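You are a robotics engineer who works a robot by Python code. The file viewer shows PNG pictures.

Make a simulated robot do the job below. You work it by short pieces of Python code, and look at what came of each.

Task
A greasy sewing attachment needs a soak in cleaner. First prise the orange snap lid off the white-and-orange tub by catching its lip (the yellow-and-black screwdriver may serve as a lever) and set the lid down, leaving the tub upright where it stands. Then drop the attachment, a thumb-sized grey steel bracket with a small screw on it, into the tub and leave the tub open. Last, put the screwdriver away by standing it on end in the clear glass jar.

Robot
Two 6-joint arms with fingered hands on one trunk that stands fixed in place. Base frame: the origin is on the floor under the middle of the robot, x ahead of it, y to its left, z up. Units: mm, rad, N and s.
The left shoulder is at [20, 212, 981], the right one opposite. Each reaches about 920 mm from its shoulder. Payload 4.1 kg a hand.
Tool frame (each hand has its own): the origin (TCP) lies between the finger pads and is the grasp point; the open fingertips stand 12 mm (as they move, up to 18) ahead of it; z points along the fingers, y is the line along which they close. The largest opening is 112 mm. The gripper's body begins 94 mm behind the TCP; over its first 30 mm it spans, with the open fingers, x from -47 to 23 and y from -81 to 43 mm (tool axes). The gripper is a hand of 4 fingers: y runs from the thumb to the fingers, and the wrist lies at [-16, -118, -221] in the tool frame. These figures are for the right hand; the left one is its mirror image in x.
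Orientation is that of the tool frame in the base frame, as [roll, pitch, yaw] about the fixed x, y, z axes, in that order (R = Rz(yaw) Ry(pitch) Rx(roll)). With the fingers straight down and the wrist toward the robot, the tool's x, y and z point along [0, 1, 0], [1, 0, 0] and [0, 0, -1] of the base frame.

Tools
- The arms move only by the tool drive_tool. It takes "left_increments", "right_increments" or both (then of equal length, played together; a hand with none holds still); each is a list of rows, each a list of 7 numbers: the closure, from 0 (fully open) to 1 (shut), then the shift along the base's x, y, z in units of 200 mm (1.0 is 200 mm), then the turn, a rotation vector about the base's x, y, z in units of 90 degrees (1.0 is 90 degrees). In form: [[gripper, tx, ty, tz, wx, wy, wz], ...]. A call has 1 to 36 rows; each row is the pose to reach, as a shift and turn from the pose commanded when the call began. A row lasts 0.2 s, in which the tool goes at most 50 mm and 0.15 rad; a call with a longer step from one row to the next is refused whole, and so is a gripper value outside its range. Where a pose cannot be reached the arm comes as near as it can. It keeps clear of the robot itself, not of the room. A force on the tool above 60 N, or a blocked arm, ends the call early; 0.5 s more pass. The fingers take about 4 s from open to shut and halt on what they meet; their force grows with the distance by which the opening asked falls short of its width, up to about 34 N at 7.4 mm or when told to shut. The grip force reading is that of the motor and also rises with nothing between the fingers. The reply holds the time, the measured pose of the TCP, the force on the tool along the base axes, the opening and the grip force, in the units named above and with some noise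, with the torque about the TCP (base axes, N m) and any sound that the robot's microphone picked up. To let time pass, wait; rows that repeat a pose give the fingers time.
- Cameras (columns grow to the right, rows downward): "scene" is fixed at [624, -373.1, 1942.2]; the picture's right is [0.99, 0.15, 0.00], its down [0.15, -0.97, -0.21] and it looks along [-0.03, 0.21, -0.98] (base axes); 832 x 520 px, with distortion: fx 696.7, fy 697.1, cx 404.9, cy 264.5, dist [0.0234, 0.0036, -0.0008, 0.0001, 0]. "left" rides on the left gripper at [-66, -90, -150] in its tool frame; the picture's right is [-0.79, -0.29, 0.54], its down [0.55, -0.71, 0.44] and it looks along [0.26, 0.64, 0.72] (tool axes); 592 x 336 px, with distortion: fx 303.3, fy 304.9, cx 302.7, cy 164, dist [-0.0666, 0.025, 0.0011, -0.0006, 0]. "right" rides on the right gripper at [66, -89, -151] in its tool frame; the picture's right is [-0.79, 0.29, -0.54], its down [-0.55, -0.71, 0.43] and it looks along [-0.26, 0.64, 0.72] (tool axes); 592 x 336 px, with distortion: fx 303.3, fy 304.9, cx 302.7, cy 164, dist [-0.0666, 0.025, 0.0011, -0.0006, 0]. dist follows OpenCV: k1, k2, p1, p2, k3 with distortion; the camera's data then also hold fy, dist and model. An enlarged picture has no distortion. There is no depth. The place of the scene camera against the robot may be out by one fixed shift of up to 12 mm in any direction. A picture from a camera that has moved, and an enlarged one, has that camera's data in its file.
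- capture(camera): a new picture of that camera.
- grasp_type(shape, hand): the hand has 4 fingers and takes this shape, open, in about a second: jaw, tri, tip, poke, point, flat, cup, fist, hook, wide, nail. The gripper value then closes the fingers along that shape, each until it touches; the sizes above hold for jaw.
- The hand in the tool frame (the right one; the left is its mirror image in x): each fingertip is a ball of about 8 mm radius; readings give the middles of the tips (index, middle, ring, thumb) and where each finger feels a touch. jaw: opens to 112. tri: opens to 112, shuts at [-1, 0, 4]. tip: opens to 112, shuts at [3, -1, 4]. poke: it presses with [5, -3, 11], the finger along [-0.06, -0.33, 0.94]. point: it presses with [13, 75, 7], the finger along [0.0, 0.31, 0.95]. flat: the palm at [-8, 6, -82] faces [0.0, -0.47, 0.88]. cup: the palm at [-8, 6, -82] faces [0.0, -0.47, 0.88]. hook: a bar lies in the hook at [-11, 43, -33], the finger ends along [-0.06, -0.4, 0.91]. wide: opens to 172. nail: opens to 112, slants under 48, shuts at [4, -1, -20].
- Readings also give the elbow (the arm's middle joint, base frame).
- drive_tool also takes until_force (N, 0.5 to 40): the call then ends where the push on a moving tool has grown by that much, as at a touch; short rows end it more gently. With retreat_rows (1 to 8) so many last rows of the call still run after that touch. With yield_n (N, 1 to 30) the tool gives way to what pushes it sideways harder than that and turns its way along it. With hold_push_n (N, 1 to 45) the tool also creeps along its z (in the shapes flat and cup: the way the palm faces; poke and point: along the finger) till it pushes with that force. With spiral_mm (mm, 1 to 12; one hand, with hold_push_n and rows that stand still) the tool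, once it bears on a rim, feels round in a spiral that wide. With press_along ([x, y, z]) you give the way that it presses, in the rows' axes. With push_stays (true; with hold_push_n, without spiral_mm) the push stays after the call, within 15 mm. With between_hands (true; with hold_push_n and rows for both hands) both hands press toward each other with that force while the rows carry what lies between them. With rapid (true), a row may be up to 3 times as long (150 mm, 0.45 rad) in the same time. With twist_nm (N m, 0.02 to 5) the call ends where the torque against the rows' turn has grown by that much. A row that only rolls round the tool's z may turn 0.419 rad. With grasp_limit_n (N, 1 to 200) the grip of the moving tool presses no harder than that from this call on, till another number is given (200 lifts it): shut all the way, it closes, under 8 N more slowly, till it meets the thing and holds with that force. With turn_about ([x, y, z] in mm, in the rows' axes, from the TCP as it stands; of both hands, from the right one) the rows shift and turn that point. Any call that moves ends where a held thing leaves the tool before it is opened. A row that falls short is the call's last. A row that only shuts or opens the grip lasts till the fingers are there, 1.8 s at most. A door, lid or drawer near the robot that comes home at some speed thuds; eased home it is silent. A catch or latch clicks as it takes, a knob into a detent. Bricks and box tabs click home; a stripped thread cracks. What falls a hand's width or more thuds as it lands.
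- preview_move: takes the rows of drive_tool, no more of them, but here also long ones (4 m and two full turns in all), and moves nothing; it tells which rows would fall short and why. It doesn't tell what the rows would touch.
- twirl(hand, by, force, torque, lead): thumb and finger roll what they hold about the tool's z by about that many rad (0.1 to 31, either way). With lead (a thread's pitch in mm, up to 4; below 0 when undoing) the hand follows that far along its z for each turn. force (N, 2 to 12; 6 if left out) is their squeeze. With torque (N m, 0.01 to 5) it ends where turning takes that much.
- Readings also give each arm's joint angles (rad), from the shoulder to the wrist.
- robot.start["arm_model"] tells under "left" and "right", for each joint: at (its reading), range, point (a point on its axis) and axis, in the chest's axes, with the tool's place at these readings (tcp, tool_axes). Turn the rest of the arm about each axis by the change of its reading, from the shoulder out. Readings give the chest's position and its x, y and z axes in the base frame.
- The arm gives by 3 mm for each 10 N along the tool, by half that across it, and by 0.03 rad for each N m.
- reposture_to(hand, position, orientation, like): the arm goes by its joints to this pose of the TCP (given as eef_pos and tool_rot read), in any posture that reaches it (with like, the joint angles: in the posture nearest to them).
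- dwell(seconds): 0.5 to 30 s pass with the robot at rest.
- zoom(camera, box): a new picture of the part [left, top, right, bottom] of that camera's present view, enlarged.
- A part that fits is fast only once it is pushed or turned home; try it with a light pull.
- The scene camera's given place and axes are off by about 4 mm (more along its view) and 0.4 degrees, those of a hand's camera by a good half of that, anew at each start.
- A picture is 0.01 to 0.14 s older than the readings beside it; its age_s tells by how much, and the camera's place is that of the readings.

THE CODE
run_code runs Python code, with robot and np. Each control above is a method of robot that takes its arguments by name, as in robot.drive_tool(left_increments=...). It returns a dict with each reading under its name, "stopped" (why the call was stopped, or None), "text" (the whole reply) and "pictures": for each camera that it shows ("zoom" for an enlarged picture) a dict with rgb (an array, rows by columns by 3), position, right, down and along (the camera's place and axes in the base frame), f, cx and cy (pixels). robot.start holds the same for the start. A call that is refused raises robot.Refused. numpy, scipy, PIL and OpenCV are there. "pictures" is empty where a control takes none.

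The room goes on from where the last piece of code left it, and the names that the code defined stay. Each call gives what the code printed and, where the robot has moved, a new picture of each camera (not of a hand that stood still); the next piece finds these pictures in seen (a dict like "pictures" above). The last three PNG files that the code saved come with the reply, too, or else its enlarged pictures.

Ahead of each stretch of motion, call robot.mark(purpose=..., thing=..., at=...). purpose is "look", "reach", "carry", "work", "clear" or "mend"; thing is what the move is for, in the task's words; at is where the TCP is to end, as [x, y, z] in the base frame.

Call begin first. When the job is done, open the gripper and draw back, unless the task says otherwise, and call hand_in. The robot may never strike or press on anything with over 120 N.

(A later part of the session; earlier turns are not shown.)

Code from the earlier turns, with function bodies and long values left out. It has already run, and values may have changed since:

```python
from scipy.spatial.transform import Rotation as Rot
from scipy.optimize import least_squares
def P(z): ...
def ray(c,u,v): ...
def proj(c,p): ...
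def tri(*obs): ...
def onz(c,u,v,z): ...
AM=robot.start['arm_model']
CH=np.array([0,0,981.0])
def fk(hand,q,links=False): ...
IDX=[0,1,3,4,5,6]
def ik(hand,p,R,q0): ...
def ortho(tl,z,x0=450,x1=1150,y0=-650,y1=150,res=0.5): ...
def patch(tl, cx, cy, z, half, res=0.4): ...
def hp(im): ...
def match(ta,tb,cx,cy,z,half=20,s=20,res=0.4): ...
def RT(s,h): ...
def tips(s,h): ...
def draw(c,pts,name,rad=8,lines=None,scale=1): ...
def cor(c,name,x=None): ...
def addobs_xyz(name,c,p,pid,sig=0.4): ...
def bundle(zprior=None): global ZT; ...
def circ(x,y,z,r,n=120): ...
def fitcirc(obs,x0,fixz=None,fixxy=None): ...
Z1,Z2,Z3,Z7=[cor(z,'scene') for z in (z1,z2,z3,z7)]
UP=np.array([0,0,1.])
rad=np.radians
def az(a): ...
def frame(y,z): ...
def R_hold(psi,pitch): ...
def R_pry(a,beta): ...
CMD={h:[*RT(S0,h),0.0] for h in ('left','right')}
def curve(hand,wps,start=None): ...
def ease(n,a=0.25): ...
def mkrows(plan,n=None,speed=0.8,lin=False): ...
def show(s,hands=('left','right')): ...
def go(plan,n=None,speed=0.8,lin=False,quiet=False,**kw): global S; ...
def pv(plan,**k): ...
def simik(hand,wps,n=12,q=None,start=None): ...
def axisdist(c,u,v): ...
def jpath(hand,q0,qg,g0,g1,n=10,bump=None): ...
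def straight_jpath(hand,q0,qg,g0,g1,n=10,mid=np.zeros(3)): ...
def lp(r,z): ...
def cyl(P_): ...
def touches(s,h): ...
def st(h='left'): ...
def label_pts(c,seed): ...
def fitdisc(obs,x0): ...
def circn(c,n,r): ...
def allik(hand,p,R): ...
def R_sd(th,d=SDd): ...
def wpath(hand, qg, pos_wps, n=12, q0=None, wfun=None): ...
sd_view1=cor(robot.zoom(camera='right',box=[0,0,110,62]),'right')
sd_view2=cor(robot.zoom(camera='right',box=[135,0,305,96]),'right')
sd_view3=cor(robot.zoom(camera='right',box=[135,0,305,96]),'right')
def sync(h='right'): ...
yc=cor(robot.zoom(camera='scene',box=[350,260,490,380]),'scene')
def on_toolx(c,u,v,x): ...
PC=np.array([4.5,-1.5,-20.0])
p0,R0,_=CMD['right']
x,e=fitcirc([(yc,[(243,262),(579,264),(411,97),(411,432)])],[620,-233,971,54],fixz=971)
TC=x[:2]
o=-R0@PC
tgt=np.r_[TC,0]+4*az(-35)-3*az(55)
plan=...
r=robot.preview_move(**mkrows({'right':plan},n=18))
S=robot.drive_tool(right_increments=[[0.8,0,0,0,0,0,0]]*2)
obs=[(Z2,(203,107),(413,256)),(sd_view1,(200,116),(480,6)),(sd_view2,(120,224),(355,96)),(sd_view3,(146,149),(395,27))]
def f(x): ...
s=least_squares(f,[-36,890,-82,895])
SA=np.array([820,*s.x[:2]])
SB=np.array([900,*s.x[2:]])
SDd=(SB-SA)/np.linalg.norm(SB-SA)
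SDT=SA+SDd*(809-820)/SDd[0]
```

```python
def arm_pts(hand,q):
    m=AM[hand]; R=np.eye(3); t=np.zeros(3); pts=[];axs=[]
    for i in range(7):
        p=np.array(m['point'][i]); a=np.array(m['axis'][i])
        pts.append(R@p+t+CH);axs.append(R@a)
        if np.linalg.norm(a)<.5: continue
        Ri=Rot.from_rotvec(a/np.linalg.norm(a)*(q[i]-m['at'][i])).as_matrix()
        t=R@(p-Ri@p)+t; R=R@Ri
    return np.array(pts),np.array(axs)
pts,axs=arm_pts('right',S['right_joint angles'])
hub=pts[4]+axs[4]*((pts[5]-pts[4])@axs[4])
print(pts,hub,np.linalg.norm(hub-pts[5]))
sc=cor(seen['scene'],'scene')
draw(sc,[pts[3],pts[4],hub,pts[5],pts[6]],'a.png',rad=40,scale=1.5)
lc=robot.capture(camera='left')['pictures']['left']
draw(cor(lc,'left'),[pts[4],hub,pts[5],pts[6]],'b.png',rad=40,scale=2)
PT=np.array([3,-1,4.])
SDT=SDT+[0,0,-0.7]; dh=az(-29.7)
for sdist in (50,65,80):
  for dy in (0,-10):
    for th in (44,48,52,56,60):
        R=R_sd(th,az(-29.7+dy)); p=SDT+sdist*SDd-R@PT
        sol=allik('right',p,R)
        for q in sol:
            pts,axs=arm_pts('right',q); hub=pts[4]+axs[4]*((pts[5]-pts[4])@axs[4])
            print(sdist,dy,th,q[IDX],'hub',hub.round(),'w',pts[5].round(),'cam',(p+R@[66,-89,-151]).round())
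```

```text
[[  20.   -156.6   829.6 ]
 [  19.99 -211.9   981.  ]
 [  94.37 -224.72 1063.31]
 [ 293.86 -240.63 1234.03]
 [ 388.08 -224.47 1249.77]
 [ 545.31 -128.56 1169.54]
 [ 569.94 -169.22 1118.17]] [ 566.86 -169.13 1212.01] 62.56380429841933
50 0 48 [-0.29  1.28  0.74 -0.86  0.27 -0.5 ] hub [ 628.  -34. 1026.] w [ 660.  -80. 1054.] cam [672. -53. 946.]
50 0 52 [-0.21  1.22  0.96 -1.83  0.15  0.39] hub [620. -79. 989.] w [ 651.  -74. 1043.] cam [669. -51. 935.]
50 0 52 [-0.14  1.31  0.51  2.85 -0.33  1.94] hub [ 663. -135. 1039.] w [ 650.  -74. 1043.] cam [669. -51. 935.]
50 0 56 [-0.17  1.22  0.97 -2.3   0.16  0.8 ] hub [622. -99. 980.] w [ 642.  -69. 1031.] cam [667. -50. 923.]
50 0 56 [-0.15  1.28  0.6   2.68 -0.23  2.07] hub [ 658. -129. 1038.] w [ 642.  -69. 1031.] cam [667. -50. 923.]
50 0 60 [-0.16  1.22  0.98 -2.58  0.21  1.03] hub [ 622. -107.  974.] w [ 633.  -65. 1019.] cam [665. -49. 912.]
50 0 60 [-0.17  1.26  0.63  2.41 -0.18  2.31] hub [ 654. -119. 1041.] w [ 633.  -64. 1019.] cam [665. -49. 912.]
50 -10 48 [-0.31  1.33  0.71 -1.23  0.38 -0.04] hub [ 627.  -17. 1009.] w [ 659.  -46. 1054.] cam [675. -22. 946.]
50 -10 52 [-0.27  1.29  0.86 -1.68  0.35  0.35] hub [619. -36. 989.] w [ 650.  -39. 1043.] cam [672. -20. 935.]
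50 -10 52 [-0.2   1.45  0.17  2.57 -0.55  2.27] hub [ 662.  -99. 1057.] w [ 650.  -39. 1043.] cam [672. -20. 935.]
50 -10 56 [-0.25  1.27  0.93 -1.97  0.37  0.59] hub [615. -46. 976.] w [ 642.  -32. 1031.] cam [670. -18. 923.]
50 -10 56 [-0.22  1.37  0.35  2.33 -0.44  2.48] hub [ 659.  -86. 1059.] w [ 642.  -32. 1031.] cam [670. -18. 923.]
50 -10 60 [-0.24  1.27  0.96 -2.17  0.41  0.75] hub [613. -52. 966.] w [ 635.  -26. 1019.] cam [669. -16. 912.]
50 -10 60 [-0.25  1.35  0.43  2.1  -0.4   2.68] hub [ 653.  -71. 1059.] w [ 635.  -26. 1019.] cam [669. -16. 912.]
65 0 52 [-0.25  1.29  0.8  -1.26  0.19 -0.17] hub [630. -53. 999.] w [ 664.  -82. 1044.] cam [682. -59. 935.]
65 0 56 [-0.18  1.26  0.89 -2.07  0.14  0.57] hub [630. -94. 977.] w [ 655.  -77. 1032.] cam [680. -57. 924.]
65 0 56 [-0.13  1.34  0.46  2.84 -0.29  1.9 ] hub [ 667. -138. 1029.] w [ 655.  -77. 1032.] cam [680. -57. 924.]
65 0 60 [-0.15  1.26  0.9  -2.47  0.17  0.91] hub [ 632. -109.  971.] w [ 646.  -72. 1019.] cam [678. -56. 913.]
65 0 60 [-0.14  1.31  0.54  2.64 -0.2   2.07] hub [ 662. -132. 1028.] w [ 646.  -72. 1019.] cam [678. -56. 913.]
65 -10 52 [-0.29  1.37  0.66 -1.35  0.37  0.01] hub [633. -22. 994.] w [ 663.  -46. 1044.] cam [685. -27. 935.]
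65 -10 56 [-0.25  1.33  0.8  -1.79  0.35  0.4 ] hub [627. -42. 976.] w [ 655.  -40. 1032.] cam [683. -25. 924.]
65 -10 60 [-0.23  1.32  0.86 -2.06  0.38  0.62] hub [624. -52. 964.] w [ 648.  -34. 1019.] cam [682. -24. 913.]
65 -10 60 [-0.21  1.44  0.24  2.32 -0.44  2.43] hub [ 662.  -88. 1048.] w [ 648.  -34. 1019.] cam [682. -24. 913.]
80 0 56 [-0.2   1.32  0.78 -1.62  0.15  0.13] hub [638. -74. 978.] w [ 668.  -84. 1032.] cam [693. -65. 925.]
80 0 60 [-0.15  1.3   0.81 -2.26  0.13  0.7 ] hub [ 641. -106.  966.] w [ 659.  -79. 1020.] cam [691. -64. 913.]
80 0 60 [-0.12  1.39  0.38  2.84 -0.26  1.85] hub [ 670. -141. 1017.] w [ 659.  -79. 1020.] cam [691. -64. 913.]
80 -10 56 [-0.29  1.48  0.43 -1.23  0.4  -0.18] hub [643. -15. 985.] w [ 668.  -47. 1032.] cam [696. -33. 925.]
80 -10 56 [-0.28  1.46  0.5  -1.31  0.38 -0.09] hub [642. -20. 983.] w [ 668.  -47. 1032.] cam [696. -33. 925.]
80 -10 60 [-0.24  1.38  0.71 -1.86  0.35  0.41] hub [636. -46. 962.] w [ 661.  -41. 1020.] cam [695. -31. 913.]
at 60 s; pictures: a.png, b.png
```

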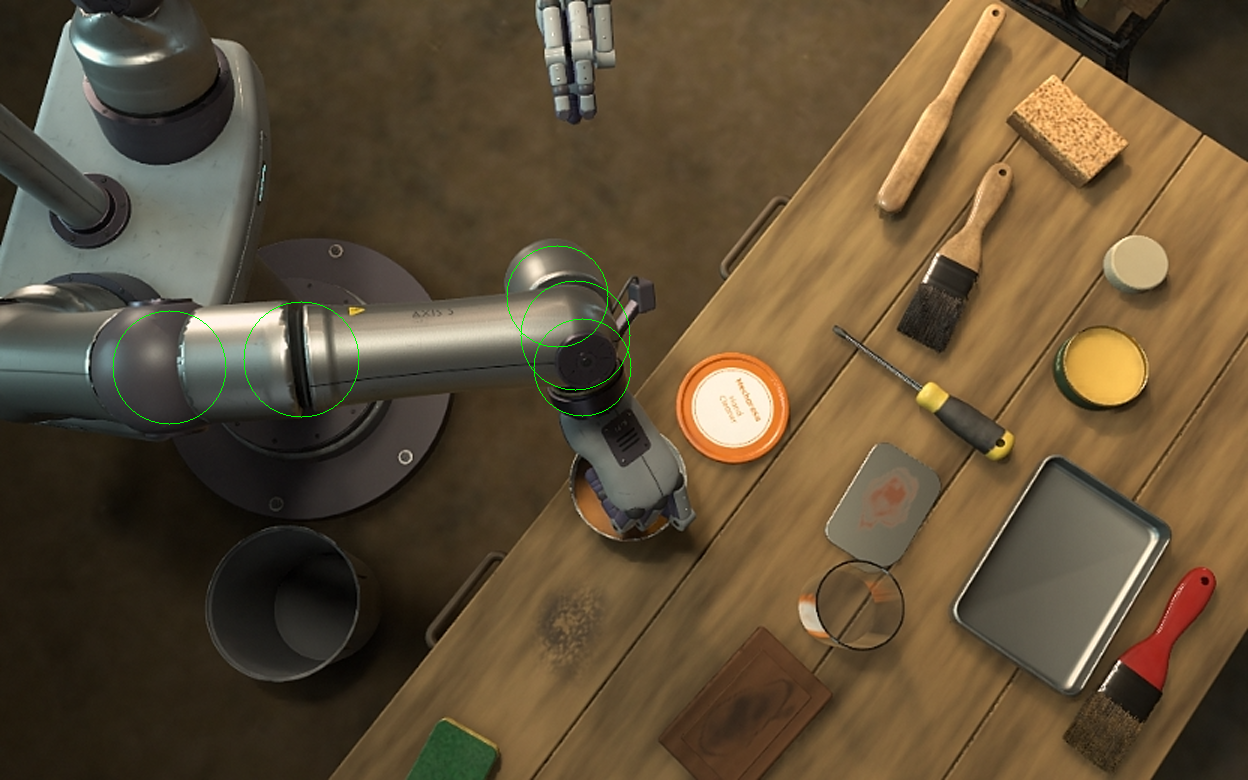

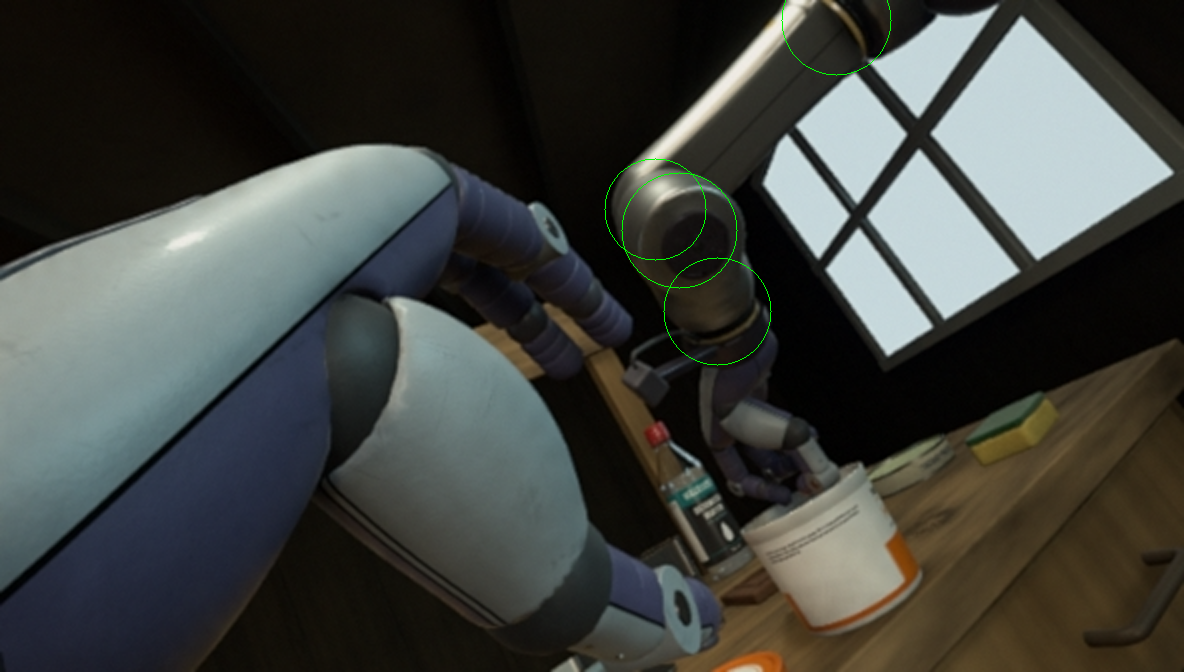

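```python
def R_sd2(th,rho,dy=0): return R_sd(th,az(-29.7+dy))@Rot.from_rotvec([0,0,rad(rho)]).as_matrix()
for sdist in (55,65):
  for dy in (0,-5):
    for th in (42,44,46,48):
        R=R_sd2(th,10,dy); p=SDT+sdist*SDd-R@PT
        q,e=ik('right',p,R,[-0.29,1.28,0,0.74,-0.86,0.27,-0.5])
        q2,e2=ik('right',p+[-10,0,35],R,q)
        print(sdist,dy,th,q[IDX],round(e,1),q2[IDX],round(e2,1),'line',R@[0.3,0.95,0],'cam',(p+R@[66,-89,-151]).round())
JAR=np.array([842.5,-315.1])
R=R_sd2(46,10); h_t=R.T@SDd; u_t=R.T@az(60.3)
def R_hang(a,d=-UP):
    # screwdriver direction d (to the butt), pinch line toward azimuth a
    return frame(az(a),d)@frame(u_t,h_t).T
for lean in (0,10,15,20):
  for a in (-50,-60,-70):
    d=-UP*np.cos(rad(lean))+az(a+90)*np.sin(rad(lean))
    R=R_hang(a,d)
    out=[]
    for z in (1145,1040):
        q,e=ik('right',np.r_[JAR,z]-R@PT,R,[0,1,0,0.8,-1,0.6,2]);out.append((q[IDX],round(e,1)))
    print(lean,a,out)
```

```text
55 0 42 [-0.29  1.33  0.59 -0.71  0.34 -0.46] 0.0 [-0.31  1.23  0.72 -0.8   0.33 -0.36] 0.0 line [ 0.41  0.91 -0.09] cam [679. -43. 953.]
55 0 44 [-0.25  1.27  0.82 -1.25  0.2   0.05] 0.0 [-0.28  1.19  0.89 -1.21  0.23  0.02] 0.0 line [ 0.41  0.9  -0.09] cam [677. -42. 947.]
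55 0 46 [-0.21  1.24  0.9  -1.72  0.16  0.48] 0.0 [-0.24  1.16  0.97 -1.63  0.19  0.4 ] 0.0 line [ 0.41  0.9  -0.09] cam [676. -41. 941.]
55 0 48 [-0.19  1.24  0.93 -2.03  0.16  0.75] 0.0 [-0.22  1.15  1.   -1.93  0.18  0.67] 0.0 line [ 0.41  0.9  -0.1 ] cam [674. -40. 935.]
55 -5 42 [-0.29  1.33  0.66 -1.04  0.34 -0.09] 0.0 [-0.31  1.24  0.77 -1.08  0.35 -0.04] 0.0 line [ 0.48  0.87 -0.09] cam [681. -28. 953.]
55 -5 44 [-0.26  1.29  0.81 -1.42  0.28  0.26] 0.0 [-0.29  1.2   0.88 -1.38  0.3   0.24] 0.0 line [ 0.49  0.87 -0.09] cam [679. -26. 947.]
55 -5 46 [-0.24  1.27  0.87 -1.7   0.26  0.51] 0.0 [-0.27  1.19  0.94 -1.64  0.28  0.47] 0.0 line [ 0.49  0.86 -0.09] cam [678. -25. 941.]
55 -5 48 [-0.22  1.26  0.91 -1.91  0.26  0.7 ] 0.0 [-0.25  1.18  0.98 -1.85  0.28  0.64] 0.0 line [ 0.49  0.86 -0.1 ] cam [676. -24. 935.]
65 0 42 [-0.29  1.41  0.38 -0.54  0.43 -0.65] 4.0 [-0.31  1.37  0.36 -0.5   0.51 -0.68] 0.6 line [ 0.41  0.91 -0.09] cam [688. -48. 953.]
65 0 44 [-0.29  1.4   0.45 -0.64  0.38 -0.57] 0.0 [-0.3   1.25  0.69 -0.84  0.31 -0.36] 0.0 line [ 0.41  0.9  -0.09] cam [686. -47. 947.]
65 0 46 [-0.24  1.29  0.79 -1.32  0.19  0.09] 0.0 [-0.26  1.2   0.87 -1.31  0.21  0.09] 0.0 line [ 0.41  0.9  -0.09] cam [684. -46. 942.]
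65 0 48 [-0.2   1.27  0.86 -1.79  0.16  0.52] 0.0 [-0.23  1.18  0.94 -1.72  0.18  0.46] 0.0 line [ 0.41  0.9  -0.1 ] cam [683. -45. 936.]
65 -5 42 [-0.3   1.42  0.44 -0.79  0.42 -0.36] 3.4 [-0.33  1.37  0.41 -0.71  0.5  -0.43] 0.2 line [ 0.48  0.87 -0.09] cam [690. -33. 953.]
65 -5 44 [-0.29  1.38  0.55 -0.98  0.36 -0.19] 0.0 [-0.3   1.26  0.72 -1.11  0.34 -0.04] 0.0 line [ 0.49  0.87 -0.09] cam [688. -31. 947.]
65 -5 46 [-0.25  1.32  0.75 -1.44  0.27  0.25] 0.0 [-0.27  1.23  0.84 -1.44  0.29  0.26] 0.0 line [ 0.49  0.86 -0.09] cam [686. -30. 942.]
65 -5 48 [-0.23  1.3   0.82 -1.73  0.26  0.52] 0.0 [-0.25  1.21  0.9  -1.7   0.28  0.49] 0.0 line [ 0.49  0.86 -0.1 ] cam [685. -29. 936.]
0 -50 [(array([-0.09,  0.98,  0.36, -0.58,  0.84,  1.41]), 29.6), (array([-0.03,  1.1 ,  0.35, -0.52,  0.81,  1.37]), 2.8)]
0 -60 [(array([-0.12,  0.99,  0.39, -0.78,  0.88,  1.67]), 25.6), (array([-0.06,  1.03,  0.58, -0.82,  0.77,  1.78]), 0.0)]
0 -70 [(array([-0.16,  1.02,  0.41, -0.95,  0.95,  1.91]), 26.5), (array([-0.1 ,  1.08,  0.54, -0.98,  0.89,  2.01]), 0.0)]
10 -50 [(array([-0.06,  0.99,  0.33, -0.44,  0.77,  1.39]), 12.8), (array([ 0.02,  0.9 ,  0.87, -0.65,  0.39,  1.65]), 0.0)]
10 -60 [(array([-0.1 ,  1.  ,  0.39, -0.7 ,  0.8 ,  1.7 ]), 5.6), (array([ 0.01,  0.86,  1.08, -1.29,  0.4 ,  2.39]), 0.0)]
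10 -70 [(array([-0.14,  1.02,  0.42, -0.93,  0.87,  1.99]), 4.3), (array([-0.03,  0.88,  1.08, -1.45,  0.57,  2.66]), 0.0)]
15 -50 [(array([-0.04,  1.  ,  0.32, -0.36,  0.74,  1.37]), 4.7), (array([ 0.05,  0.86,  1.03, -0.84,  0.21,  1.89]), 0.0)]
15 -60 [(array([-0.08,  0.88,  0.68, -0.8 ,  0.6 ,  1.9 ]), 0.0), (array([ 0.07,  0.83,  1.19, -1.7 ,  0.28,  2.83]), 0.0)]
15 -70 [(array([-0.11,  0.88,  0.78, -1.13,  0.67,  2.3 ]), 0.0), (array([ 0.01,  0.84,  1.2 , -1.73,  0.49,  2.98]), 0.0)]
20 -50 [(array([-0.02,  0.91,  0.55, -0.34,  0.55,  1.42]), 0.0), (array([ 0.1 ,  0.85,  1.11, -1.1 ,  0.07,  2.19]), 4.6)]
20 -60 [(array([-0.04,  0.8 ,  0.94, -1.07,  0.39,  2.24]), 0.0), (array([ 0.1 ,  0.83,  1.19, -1.83,  0.23,  2.99]), 9.2)]
20 -70 [(array([-0.07,  0.81,  1.  , -1.4 ,  0.54,  2.65]), 0.0), (array([ 0.02,  0.85,  1.18, -1.73,  0.46,  2.99]), 13.8)]
at 60 s; pictures: none, as the robot has not moved
```

```python
print('brush',onz(Z2,343,88,885),onz(Z2,476,153,885))
SP=60; Rs=R_sd2(45,10,-5); ps=SDT+SP*SDd-Rs@PT
robot.mark(purpose='reach',thing='yellow-and-black screwdriver',at=ps.tolist())
sync();p0,R0,_=CMD['right']
go({'right':[(p0+[3,8,30],R0,0.75),(p0+[10,25,52],R0,0.7)]},n=4,quiet=True)
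S=robot.grasp_type(shape='tip',hand='right'); CMD['right'][2]=0; st('right'); sync()
pre=ps+[-6,0,28]
qg,e=ik('right',pre,Rs,[-0.28,1.2,0,0.85,-1.4,0.3,0.25]);print(qg,e,S['right_joint angles'])
p1=CMD['right'][0]
planR,Q=wpath('right',qg,[(0.5,(p1+pre)/2+[0,0,32],0.5),(1,pre,0.8)],n=14)
for w,q in zip(planR,Q):
    pts,axs=arm_pts('right',q); hub=pts[4]+axs[4]*((pts[5]-pts[4])@axs[4])
    print(w[0].round(),w[1][:,2],q[IDX],'hub',hub.round(),'w',pts[5].round(),'cam',(w[0]+w[1]@[66,-89,-151]).round())
rows=mkrows({'right':planR}); print(len(rows['right_increments']))
r=robot.preview_move(**rows); print(r['text'][:300])
```

```text
brush [875.39 -23.18 885.  ] [925.16 -40.39 885.  ]
stop None | []
left [518.1, 94.1, 1041.3] F [1.0, 0.1, 0.0] T [0.0, -0.03, 0.01] w 80.7 ff 0.1
right [628.9, -224.6, 1010.2] F [0.5, -0.6, -0.6] T [0.02, 0.02, 0.0] w 107.3 ff 0.1
[[11.8, 61.0, 3.7], [-10.8, -16.0, -34.6], [-27.2, -21.1, -46.2], [0.7, -62.8, 3.5]] None
[-0.28  1.24  0.    0.82 -1.36  0.3   0.2 ] 3.4956576347223133e-13 [-0.274, 0.778, 0.0, 0.904, 2.072, -1.393, -2.128]
[ 645. -213. 1010.] [ 0.05 -0.4  -0.92] [-0.34  0.76  1.08  1.83 -1.27 -1.97] hub [ 551. -103. 1237.] w [ 530.  -74. 1186.] cam [ 606.  -56. 1105.]
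[ 661. -201. 1009.] [ 0.23 -0.49 -0.84] [-0.38  0.74  1.26  1.58 -1.15 -1.8 ] hub [ 529.  -75. 1207.] w [ 504.  -64. 1150.] cam [ 587.  -43. 1077.]
[ 677. -189. 1008.] [ 0.4  -0.49 -0.77] [-0.39  0.72  1.42  1.34 -1.03 -1.63] hub [ 509.  -68. 1179.] w [ 484.  -75. 1121.] cam [ 569.  -44. 1055.]
[ 693. -177. 1006.] [ 0.54 -0.42 -0.73] [-0.37  0.7   1.53  1.09 -0.91 -1.47] hub [ 496.  -77. 1156.] w [ 475.  -98. 1102.] cam [ 557.  -54. 1040.]
[ 710. -165. 1004.] [ 0.64 -0.32 -0.7 ] [-0.34  0.69  1.6   0.85 -0.79 -1.3 ] hub [ 492.  -92. 1140.] w [ 476. -127. 1089.] cam [ 552.  -68. 1031.]
[ 726. -154. 1001.] [ 0.69 -0.21 -0.69] [-0.3   0.69  1.62  0.6  -0.67 -1.14] hub [ 496. -110. 1127.] w [ 488. -154. 1083.] cam [ 554.  -83. 1026.]
[ 742. -142.  998.] [ 0.71 -0.11 -0.69] [-0.26  0.71  1.59  0.36 -0.55 -0.97] hub [ 507. -126. 1118.] w [ 507. -177. 1082.] cam [ 562.  -97. 1024.]
[ 758. -130.  994.] [ 0.7  -0.03 -0.71] [-0.23  0.74  1.53  0.11 -0.42 -0.8 ] hub [ 523. -136. 1111.] w [ 532. -192. 1085.] cam [ 574. -108. 1024.]
[ 774. -118.  987.] [ 0.67  0.   -0.74] [-0.21  0.79  1.45 -0.13 -0.3  -0.64] hub [ 542. -140. 1105.] w [ 560. -198. 1090.] cam [ 591. -114. 1024.]
[ 790. -106.  977.] [ 0.64 -0.01 -0.77] [-0.2   0.85  1.34 -0.38 -0.18 -0.47] hub [ 562. -136. 1098.] w [ 587. -193. 1097.] cam [ 609. -112. 1023.]
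[806. -94. 965.] [ 0.61 -0.06 -0.79] [-0.21  0.93  1.22 -0.62 -0.06 -0.3 ] hub [ 582. -123. 1089.] w [ 612. -176. 1102.] cam [ 627. -102. 1019.]
[823. -83. 952.] [ 0.58 -0.16 -0.8 ] [-0.23  1.02  1.1  -0.87  0.06 -0.14] hub [ 599. -102. 1076.] w [ 632. -147. 1103.] cam [ 645.  -83. 1012.]
[839. -71. 938.] [ 0.58 -0.27 -0.77] [-0.26  1.12  0.96 -1.11  0.18  0.03] hub [ 613.  -74. 1056.] w [ 647. -110. 1096.] cam [661. -58. 997.]
[855. -59. 922.] [ 0.58 -0.4  -0.71] [-0.28  1.24  0.82 -1.36  0.3   0.2 ] hub [ 625.  -43. 1027.] w [ 656.  -66. 1076.] cam [677. -28. 972.]
26
right hand would fall short: row 21 (row 21: the arm can't take that pose from this posture; short by 12.0 mm and 0.07 rad; another posture of the arm reaches the last pose)
right fingertips at the last pose, as now bent (base frame): [[891.0, -7.0, 918.0], [828.0, -61.0, 952.0], [826.0, -69.0, 970.
at 62 s; pictures: scene, right
```

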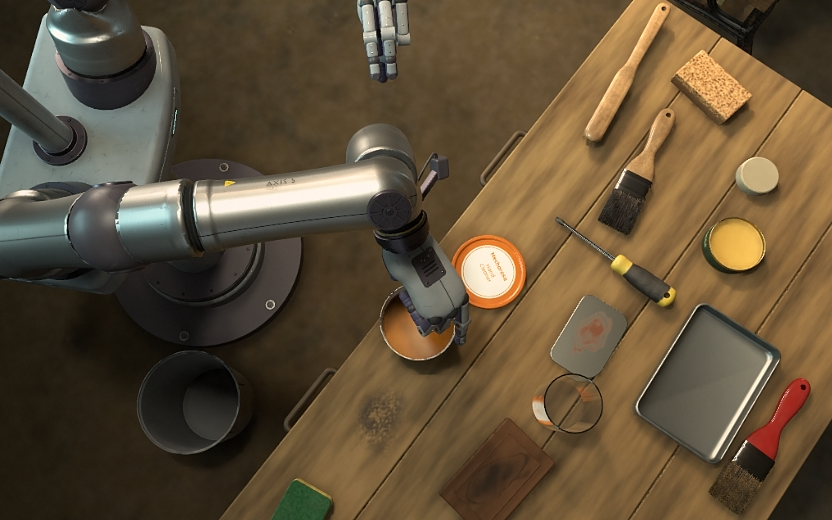

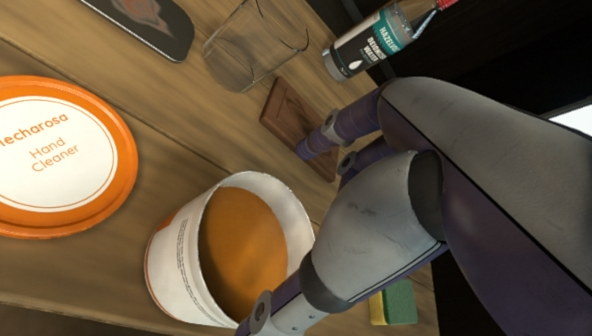

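```python
def tubclear(P_,r=0):
    d=np.linalg.norm(P_[:2]-TC); return np.hypot(max(d-55,0),max(P_[2]-972,0))-r
best=None
for k5 in (1.0,0.85,0.7):
    wf=lambda s: np.array([s,s,s,s,s,s**k5,s])
    planR,Q=wpath('right',qg,[(0.4,p1+(pre-p1)*0.45+[0,0,42],0.5),(1,pre,0.8)],n=14,wfun=wf)
    cl=min(tubclear(w[0]+w[1]@np.array(v),12) for w in planR for v in ([12,8+56*(1-w[2]),4],[0,-8-56*(1-w[2]),4],[0,-35-30*(1-w[2]),-20],[66,-89,-151]))
    for n in (None,28,30):
        rows=mkrows({'right':planR},n=n); r=robot.preview_move(**rows); print(k5,len(rows['right_increments']),round(cl),r['text'][:110].replace('\n',' '))
        if best is None and r['text'].startswith('every') and cl>12: best=(planR,n)
if best:
    go({'right':best[0]},n=best[1],quiet=True); st('right'); print(S['right_joint angles'],pre)
    T=tips(S,'right');print(T[[0,3]])
    yd=cor(robot.zoom(camera='right',box=[200,110,380,290]),'right')
    draw(yd,T[[0,3]],'a.png',lines=[np.array([SDT,SDT+110*SDd])],scale=2)
```

```text
1.0 26 2 every row is in reach right fingertips at the last pose, as now bent (base frame): [[891.0, -7.0, 918.0], [828
1.0 28 2 every row is in reach right fingertips at the last pose, as now bent (base frame): [[891.0, -7.0, 918.0], [828
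1.0 30 2 every row is in reach right fingertips at the last pose, as now bent (base frame): [[891.0, -7.0, 918.0], [828
0.85 25 2 right hand would fall short: row 20, 21, 22, 23, 24, 25 (row 20: the arm can't take that pose from this postur
0.85 28 2 right hand would fall short: row 23 (row 23: the arm can't take that pose from this posture; short by 12.0 mm 
0.85 30 2 every row is in reach right fingertips at the last pose, as now bent (base frame): [[891.0, -7.0, 918.0], [828
0.7 25 2 every row is in reach right fingertips at the last pose, as now bent (base frame): [[891.0, -7.0, 918.0], [828
0.7 28 2 right hand would fall short: row 22, 23, 24, 25 (row 22: the arm can't take that pose from this posture; short
0.7 30 2 every row is in reach right fingertips at the last pose, as now bent (base frame): [[891.0, -7.0, 918.0], [828
at 62 s; pictures: scene
```

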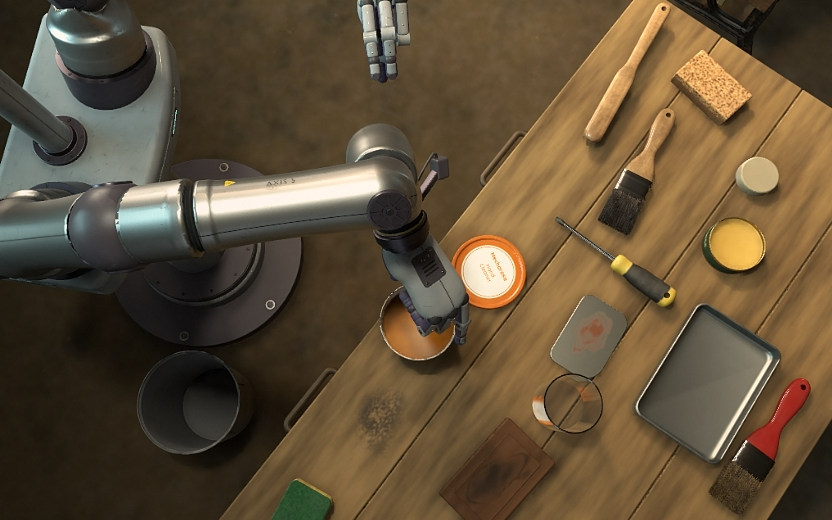

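```python
best=None
for zz in (1036,1040,1044):
    m=p1+(pre-p1)*0.35; m[2]=zz
    planR,Q=wpath('right',qg,[(0.27,m,0.45),(1,pre,0.8)],n=14)
    cl=min(tubclear(w[0]+w[1]@np.array(v),12) for w in planR for v in ([12,8+56*(1-w[2]*.7),4],[0,-8-56*(1-w[2]*.7),4],[0,-35-30*(1-w[2]*.7),-20],[66,-89,-151]))
    for n in (None,28,30):
        rows=mkrows({'right':planR},n=n); r=robot.preview_move(**rows); print(zz,len(rows['right_increments']),round(cl),r['text'][:80].replace('\n',' '))
        if best is None and r['text'].startswith('every') and cl>14: best=(planR,n)
if best:
    go({'right':best[0]},n=best[1],quiet=True); st('right'); print(S['right_joint angles'],pre)
    T=tips(S,'right');print(T[[0,3]])
    yd=cor(robot.zoom(camera='right',box=[200,110,380,290]),'right')
    draw(yd,T[[0,3]],'a.png',lines=[np.array([SDT,SDT+110*SDd])],scale=2)
```

```text
1036 27 16 every row is in reach right fingertips at the last pose, as now bent (base frame
1036 28 16 every row is in reach right fingertips at the last pose, as now bent (base frame
1036 30 16 every row is in reach right fingertips at the last pose, as now bent (base frame
1040 27 18 every row is in reach right fingertips at the last pose, as now bent (base frame
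1040 28 18 every row is in reach right fingertips at the last pose, as now bent (base frame
1040 30 18 every row is in reach right fingertips at the last pose, as now bent (base frame
1044 27 19 every row is in reach right fingertips at the last pose, as now bent (base frame
1044 28 19 every row is in reach right fingertips at the last pose, as now bent (base frame
1044 30 19 every row is in reach right fingertips at the last pose, as now bent (base frame
stop None | []
left [518.1, 94.2, 1041.3] F [0.1, 0.0, -0.6] T [-0.01, 0.0, 0.0] w 80.7 ff 0.1
right [854.1, -57.3, 920.6] F [-0.4, 0.0, -0.6] T [-0.01, -0.01, 0.0] w 21.8 ff 0.0
[[8.0, 18.1, 4.4], [-9.8, -15.3, -35.0], [-27.3, -21.1, -44.7], [0.4, -20.6, 3.9]] None
[-0.279, 1.243, 0.0, 0.829, -1.396, 0.295, 0.236] [854.85 -58.85 922.42]
[[864.84 -41.37 914.14]
 [842.55 -73.89 915.04]]
at 68 s; pictures: scene, right, a.png
```

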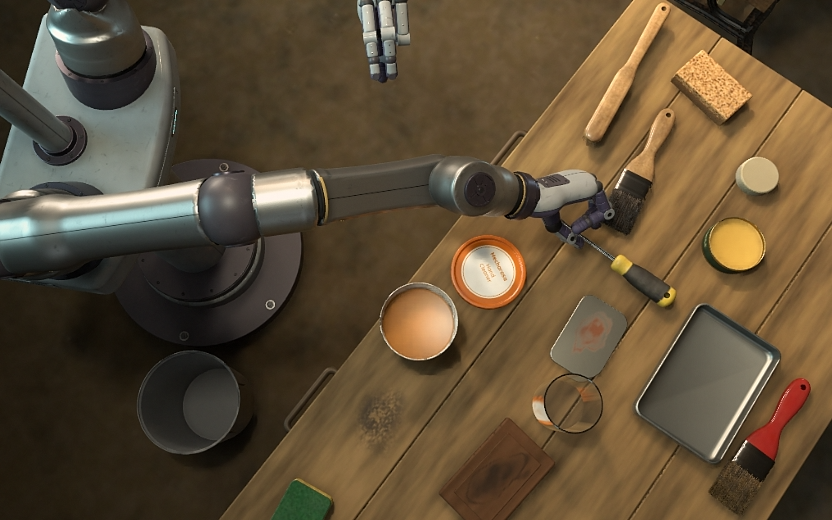

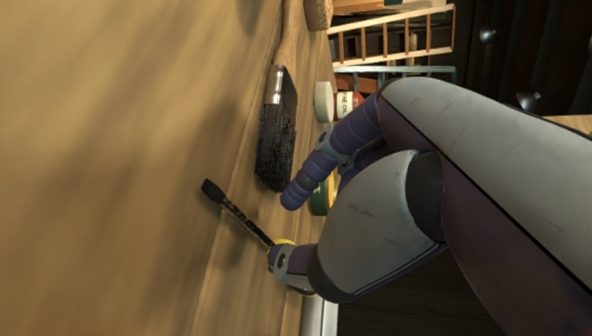

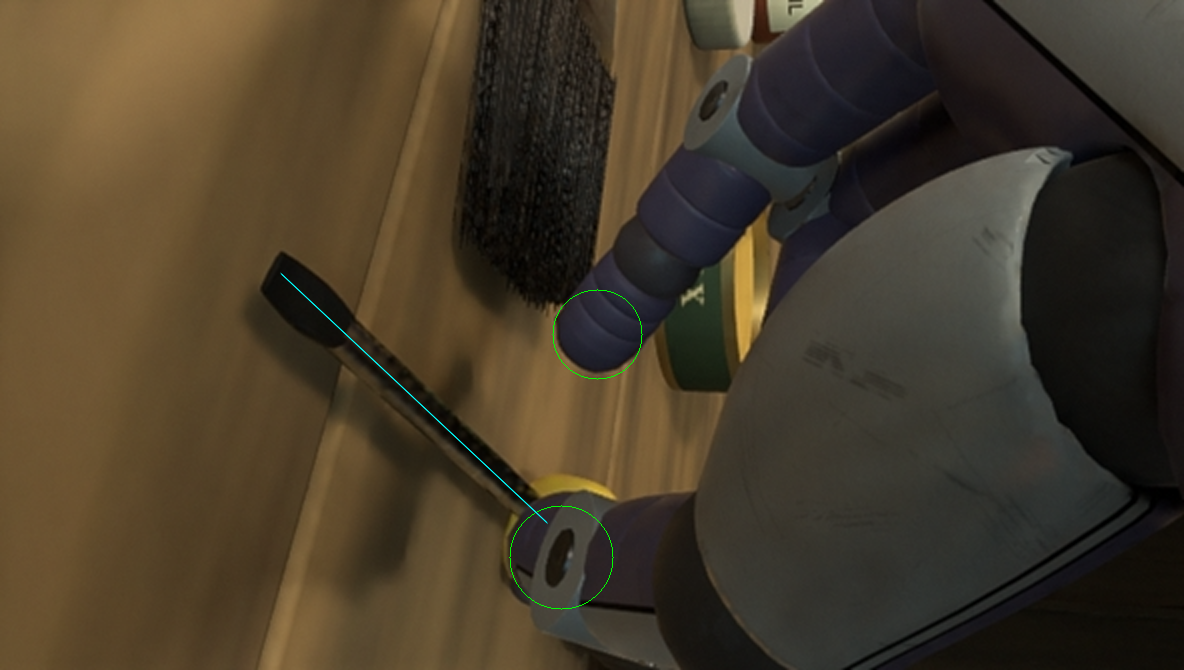

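```python
sync();p0,R0,_=CMD['right']
G=SDT+SP*SDd; dp=G-T[[0,3]].mean(0);print(G,dp)
go({'right':[(p0+dp,R0,0.84)]},n=6,quiet=True); st('right'); T=tips(S,'right')
Fs=frame(az(60.3),SDd)
print((T[[0,3]]-G)@Fs, Fs[:,0])
yd=cor(robot.zoom(camera='right',box=[245,160,345,290]),'right')
draw(yd,T[[0,3]],'a.png',lines=[np.array([SDT,SDT+110*SDd])],scale=2)
yc=cor(robot.zoom(camera='scene',box=[530,190,670,290]),'scene');draw(yc,T[[0,3]],'b.png')
```

```text
[861.09 -59.59 889.38] [  7.4   -1.96 -25.2 ]
stop None | []
left [518.1, 94.2, 1041.3] F [1.2, -0.1, 0.4] T [0.03, 0.01, 0.0] w 80.7 ff 0.0
right [861.1, -59.8, 896.6] F [-0.2, 0.0, -0.3] T [0.02, 0.02, -0.01] w 18.1 ff 0.0
[[6.9, 15.7, 5.3], [-9.8, -15.3, -35.0], [-27.3, -21.1, -44.7], [0.4, -18.1, 3.6]] None
[[ -0.5   16.34   2.42]
 [ -2.22 -17.88  -1.28]] [ 0.03 -0.02 -1.  ]
at 70 s; pictures: scene, right, a.png, b.png
```

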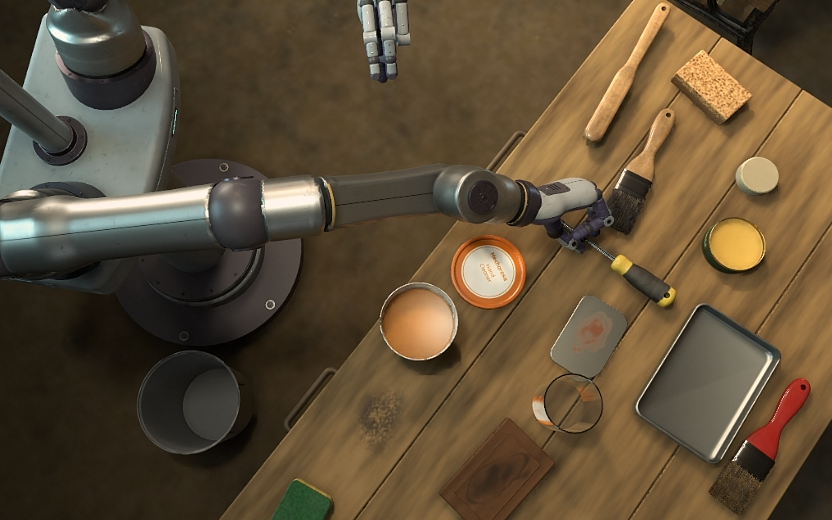

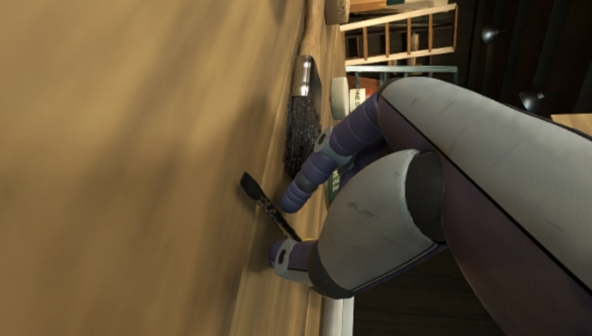

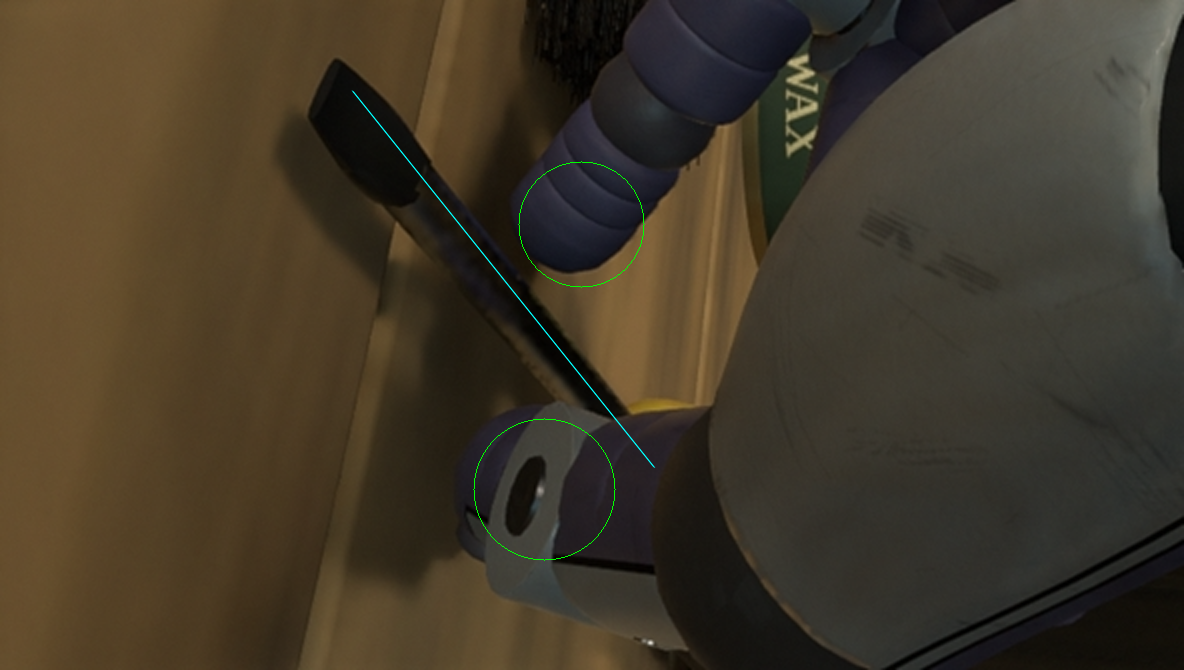

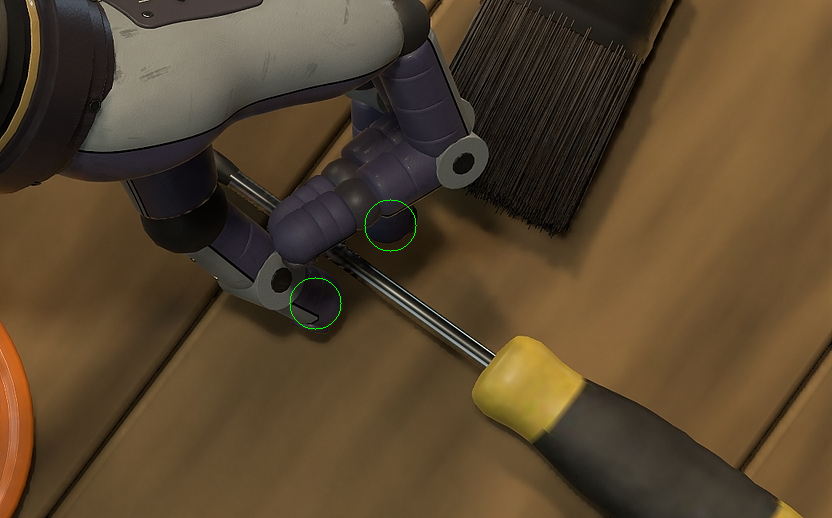

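```python
sync();p0,R0,_=CMD['right']
go({'right':[(p0+[0.3,0.6,-2.0],R0,0.88)]},n=2,quiet=True); st('right'); T=tips(S,'right')
e=(T[[0,3]]-G)@Fs;print(e)
yd=cor(robot.zoom(camera='right',box=[245,160,345,290]),'right');draw(yd,T[[0,3]],'c.png',lines=[np.array([SDT,SDT+110*SDd])],scale=2)
if abs(e[:,0].mean())<0.8:
    S=robot.drive_tool(right_increments=[[1,0,0,0,0,0,0]]*4,grasp_limit_n=7); sync(); CMD['right'][2]=1; st('right')
    T=tips(S,'right');print((T[[0,3]]-G)@Fs,[None if t is None else (t-G)@Fs for t in touches(S,'right')])
    yd=cor(robot.zoom(camera='right',box=[245,160,345,290]),'right')
    draw(yd,T[[0,3]],'a.png',lines=[np.array([SDT,SDT+110*SDd])],scale=2)
    yc=cor(robot.zoom(camera='scene',box=[530,190,670,290]),'scene');draw(yc,T[[0,3]],'b.png')
```

```text
stop None | []
left [518.1, 94.1, 1041.3] F [0.6, 0.5, -0.3] T [-0.01, 0.0, 0.05] w 80.7 ff 0.1
right [860.9, -60.5, 895.9] F [0.9, -0.1, -0.4] T [-0.04, -0.04, -0.02] w 16.8 ff 2.6
[[6.6, 10.5, 3.2], [-10.7, -16.8, -39.7], [-26.8, -22.6, -51.1], [-0.1, -13.4, 1.3]] None
[[ -0.94  10.64   0.28]
 [ -4.08 -13.99  -1.37]]
at 71 s; pictures: scene, c.png
```

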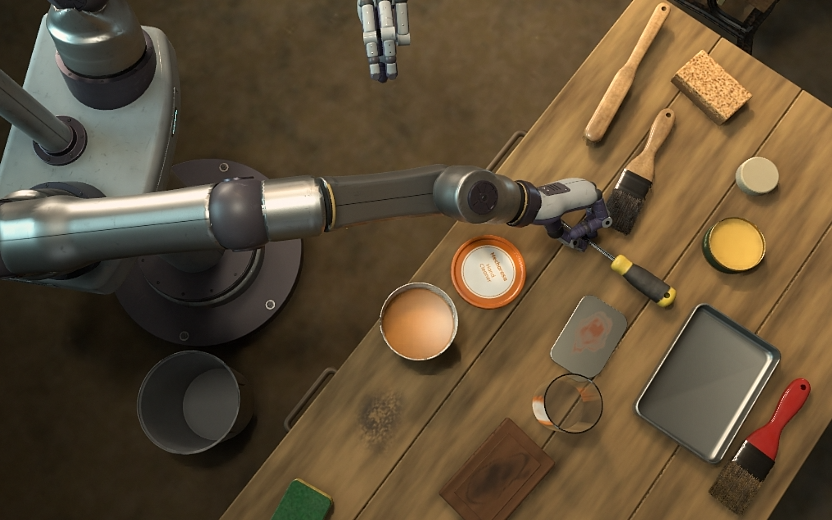

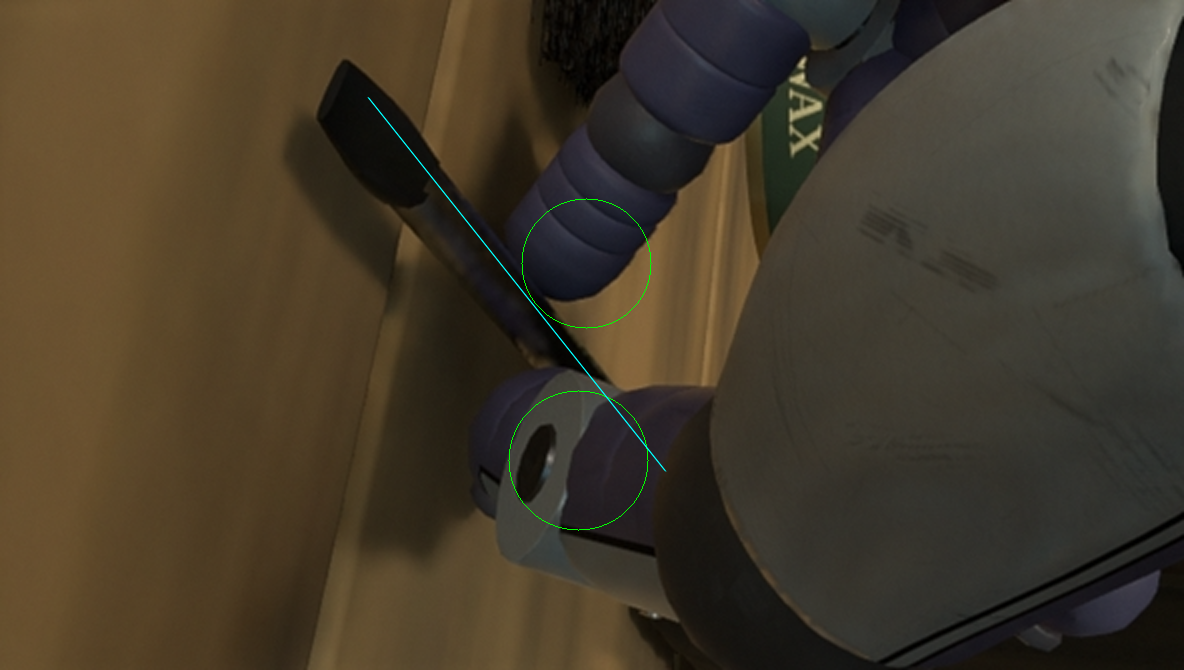

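```python
c=robot.capture(camera='right'); print(list(c.keys())[:8])
S=c if 'right_fingertips' in c else robot.dwell(seconds=0.5)
st('right'); T=tips(S,'right');print((T[[0,3]]-G)@Fs)
yd=cor(robot.zoom(camera='right',box=[245,170,325,280]),'right');draw(yd,T[[0,3]],'a.png',lines=[np.array([SDT,SDT+110*SDd])],scale=2)
yc=cor(robot.zoom(camera='scene',box=[530,190,670,290]),'scene');draw(yc,T[[0,3]],'b.png')
```

```text
['stopped', 'text', 'taken', 'pictures']
stop None | []
left [518.1, 94.1, 1041.4] F [-0.2, -0.1, 0.3] T [0.02, 0.01, -0.02] w 80.7 ff 0.1
right [860.9, -60.5, 896.0] F [0.0, -0.7, 0.2] T [-0.02, -0.02, 0.02] w 13.7 ff 0.0
[[6.9, 12.4, 4.3], [-11.8, -18.1, -40.8], [-26.9, -22.4, -50.1], [1.0, -14.1, 3.1]] [[11.6, 13.7, 12.4], None, None, None]
[[ -0.25  12.49   1.22]
 [ -2.04 -14.53  -1.07]]
at 71 s; pictures: scene, right, a.png, b.png
```

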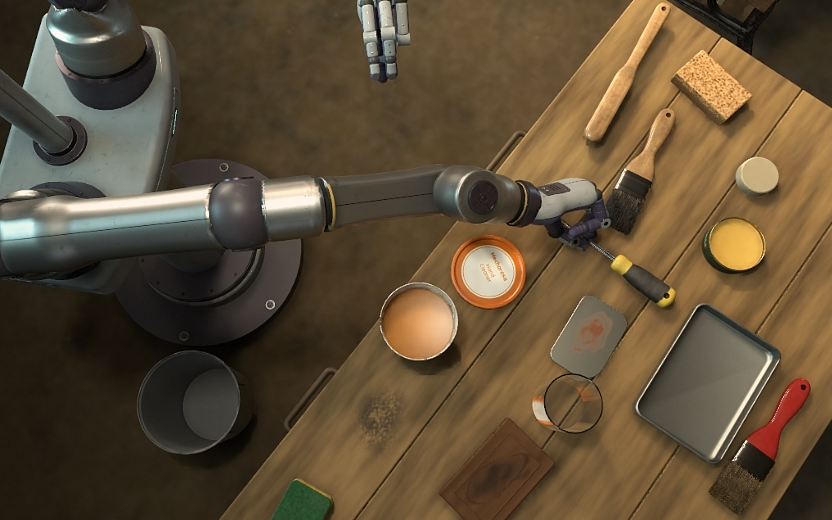

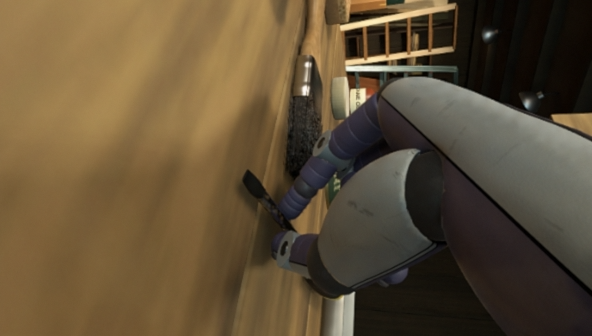

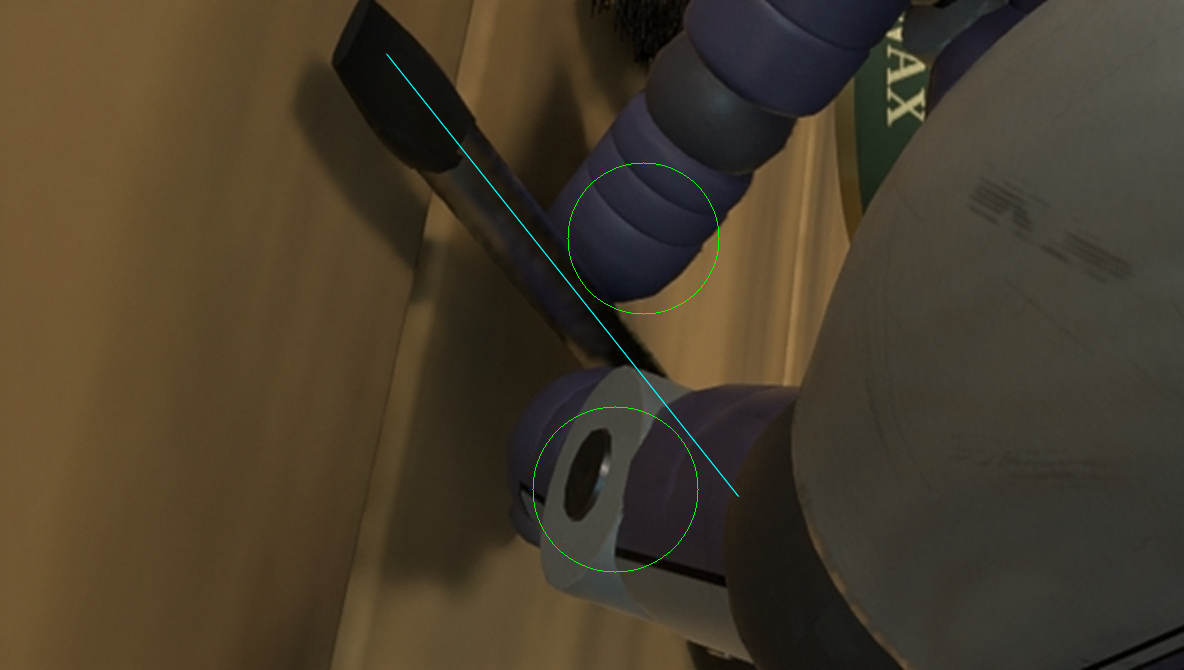

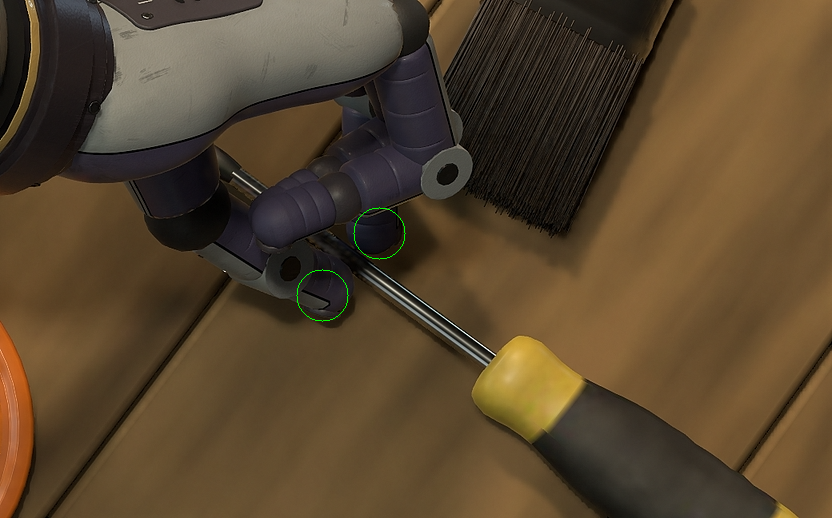

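```python
d=np.array([0.3,0.6,-2.2])/200
S=robot.drive_tool(right_increments=[[0.88,*d,0,0,0]]+[[1,*d,0,0,0]]*5,grasp_limit_n=7); sync(); CMD['right'][2]=1; st('right')
T=tips(S,'right');print((T[[0,3]]-G)@Fs,[None if t is None else (t-G)@Fs for t in touches(S,'right')])
yd=cor(robot.zoom(camera='right',box=[245,170,325,280]),'right');draw(yd,T[[0,3]],'a.png',lines=[np.array([SDT,SDT+110*SDd])],scale=2)
yc=cor(robot.zoom(camera='scene',box=[530,190,670,290]),'scene');draw(yc,T[[0,3]],'b.png')
```

```text
stop None | []
left [518.0, 94.2, 1041.4] F [-0.4, -0.6, -0.4] T [0.02, -0.01, -0.03] w 80.7 ff 0.1
right [862.1, -57.8, 896.5] F [0.8, 0.8, 4.6] T [0.03, -0.09, -0.03] w 0.0 ff 6.9
[[7.0, 7.0, 4.5], [-11.4, -16.1, -38.8], [-26.6, -25.1, -61.2], [0.8, -8.9, 4.1]] [[7.7, 4.7, 8.3], None, None, [4.4, -4.0, 5.6]]
[[ 0.03 10.25 -0.13]
 [-2.5  -6.62  0.62]] [array([3.55, 7.97, 1.49]), None, None, array([ 0.42, -1.1 ,  0.14])]
at 73 s; pictures: scene, right, a.png, b.png
```

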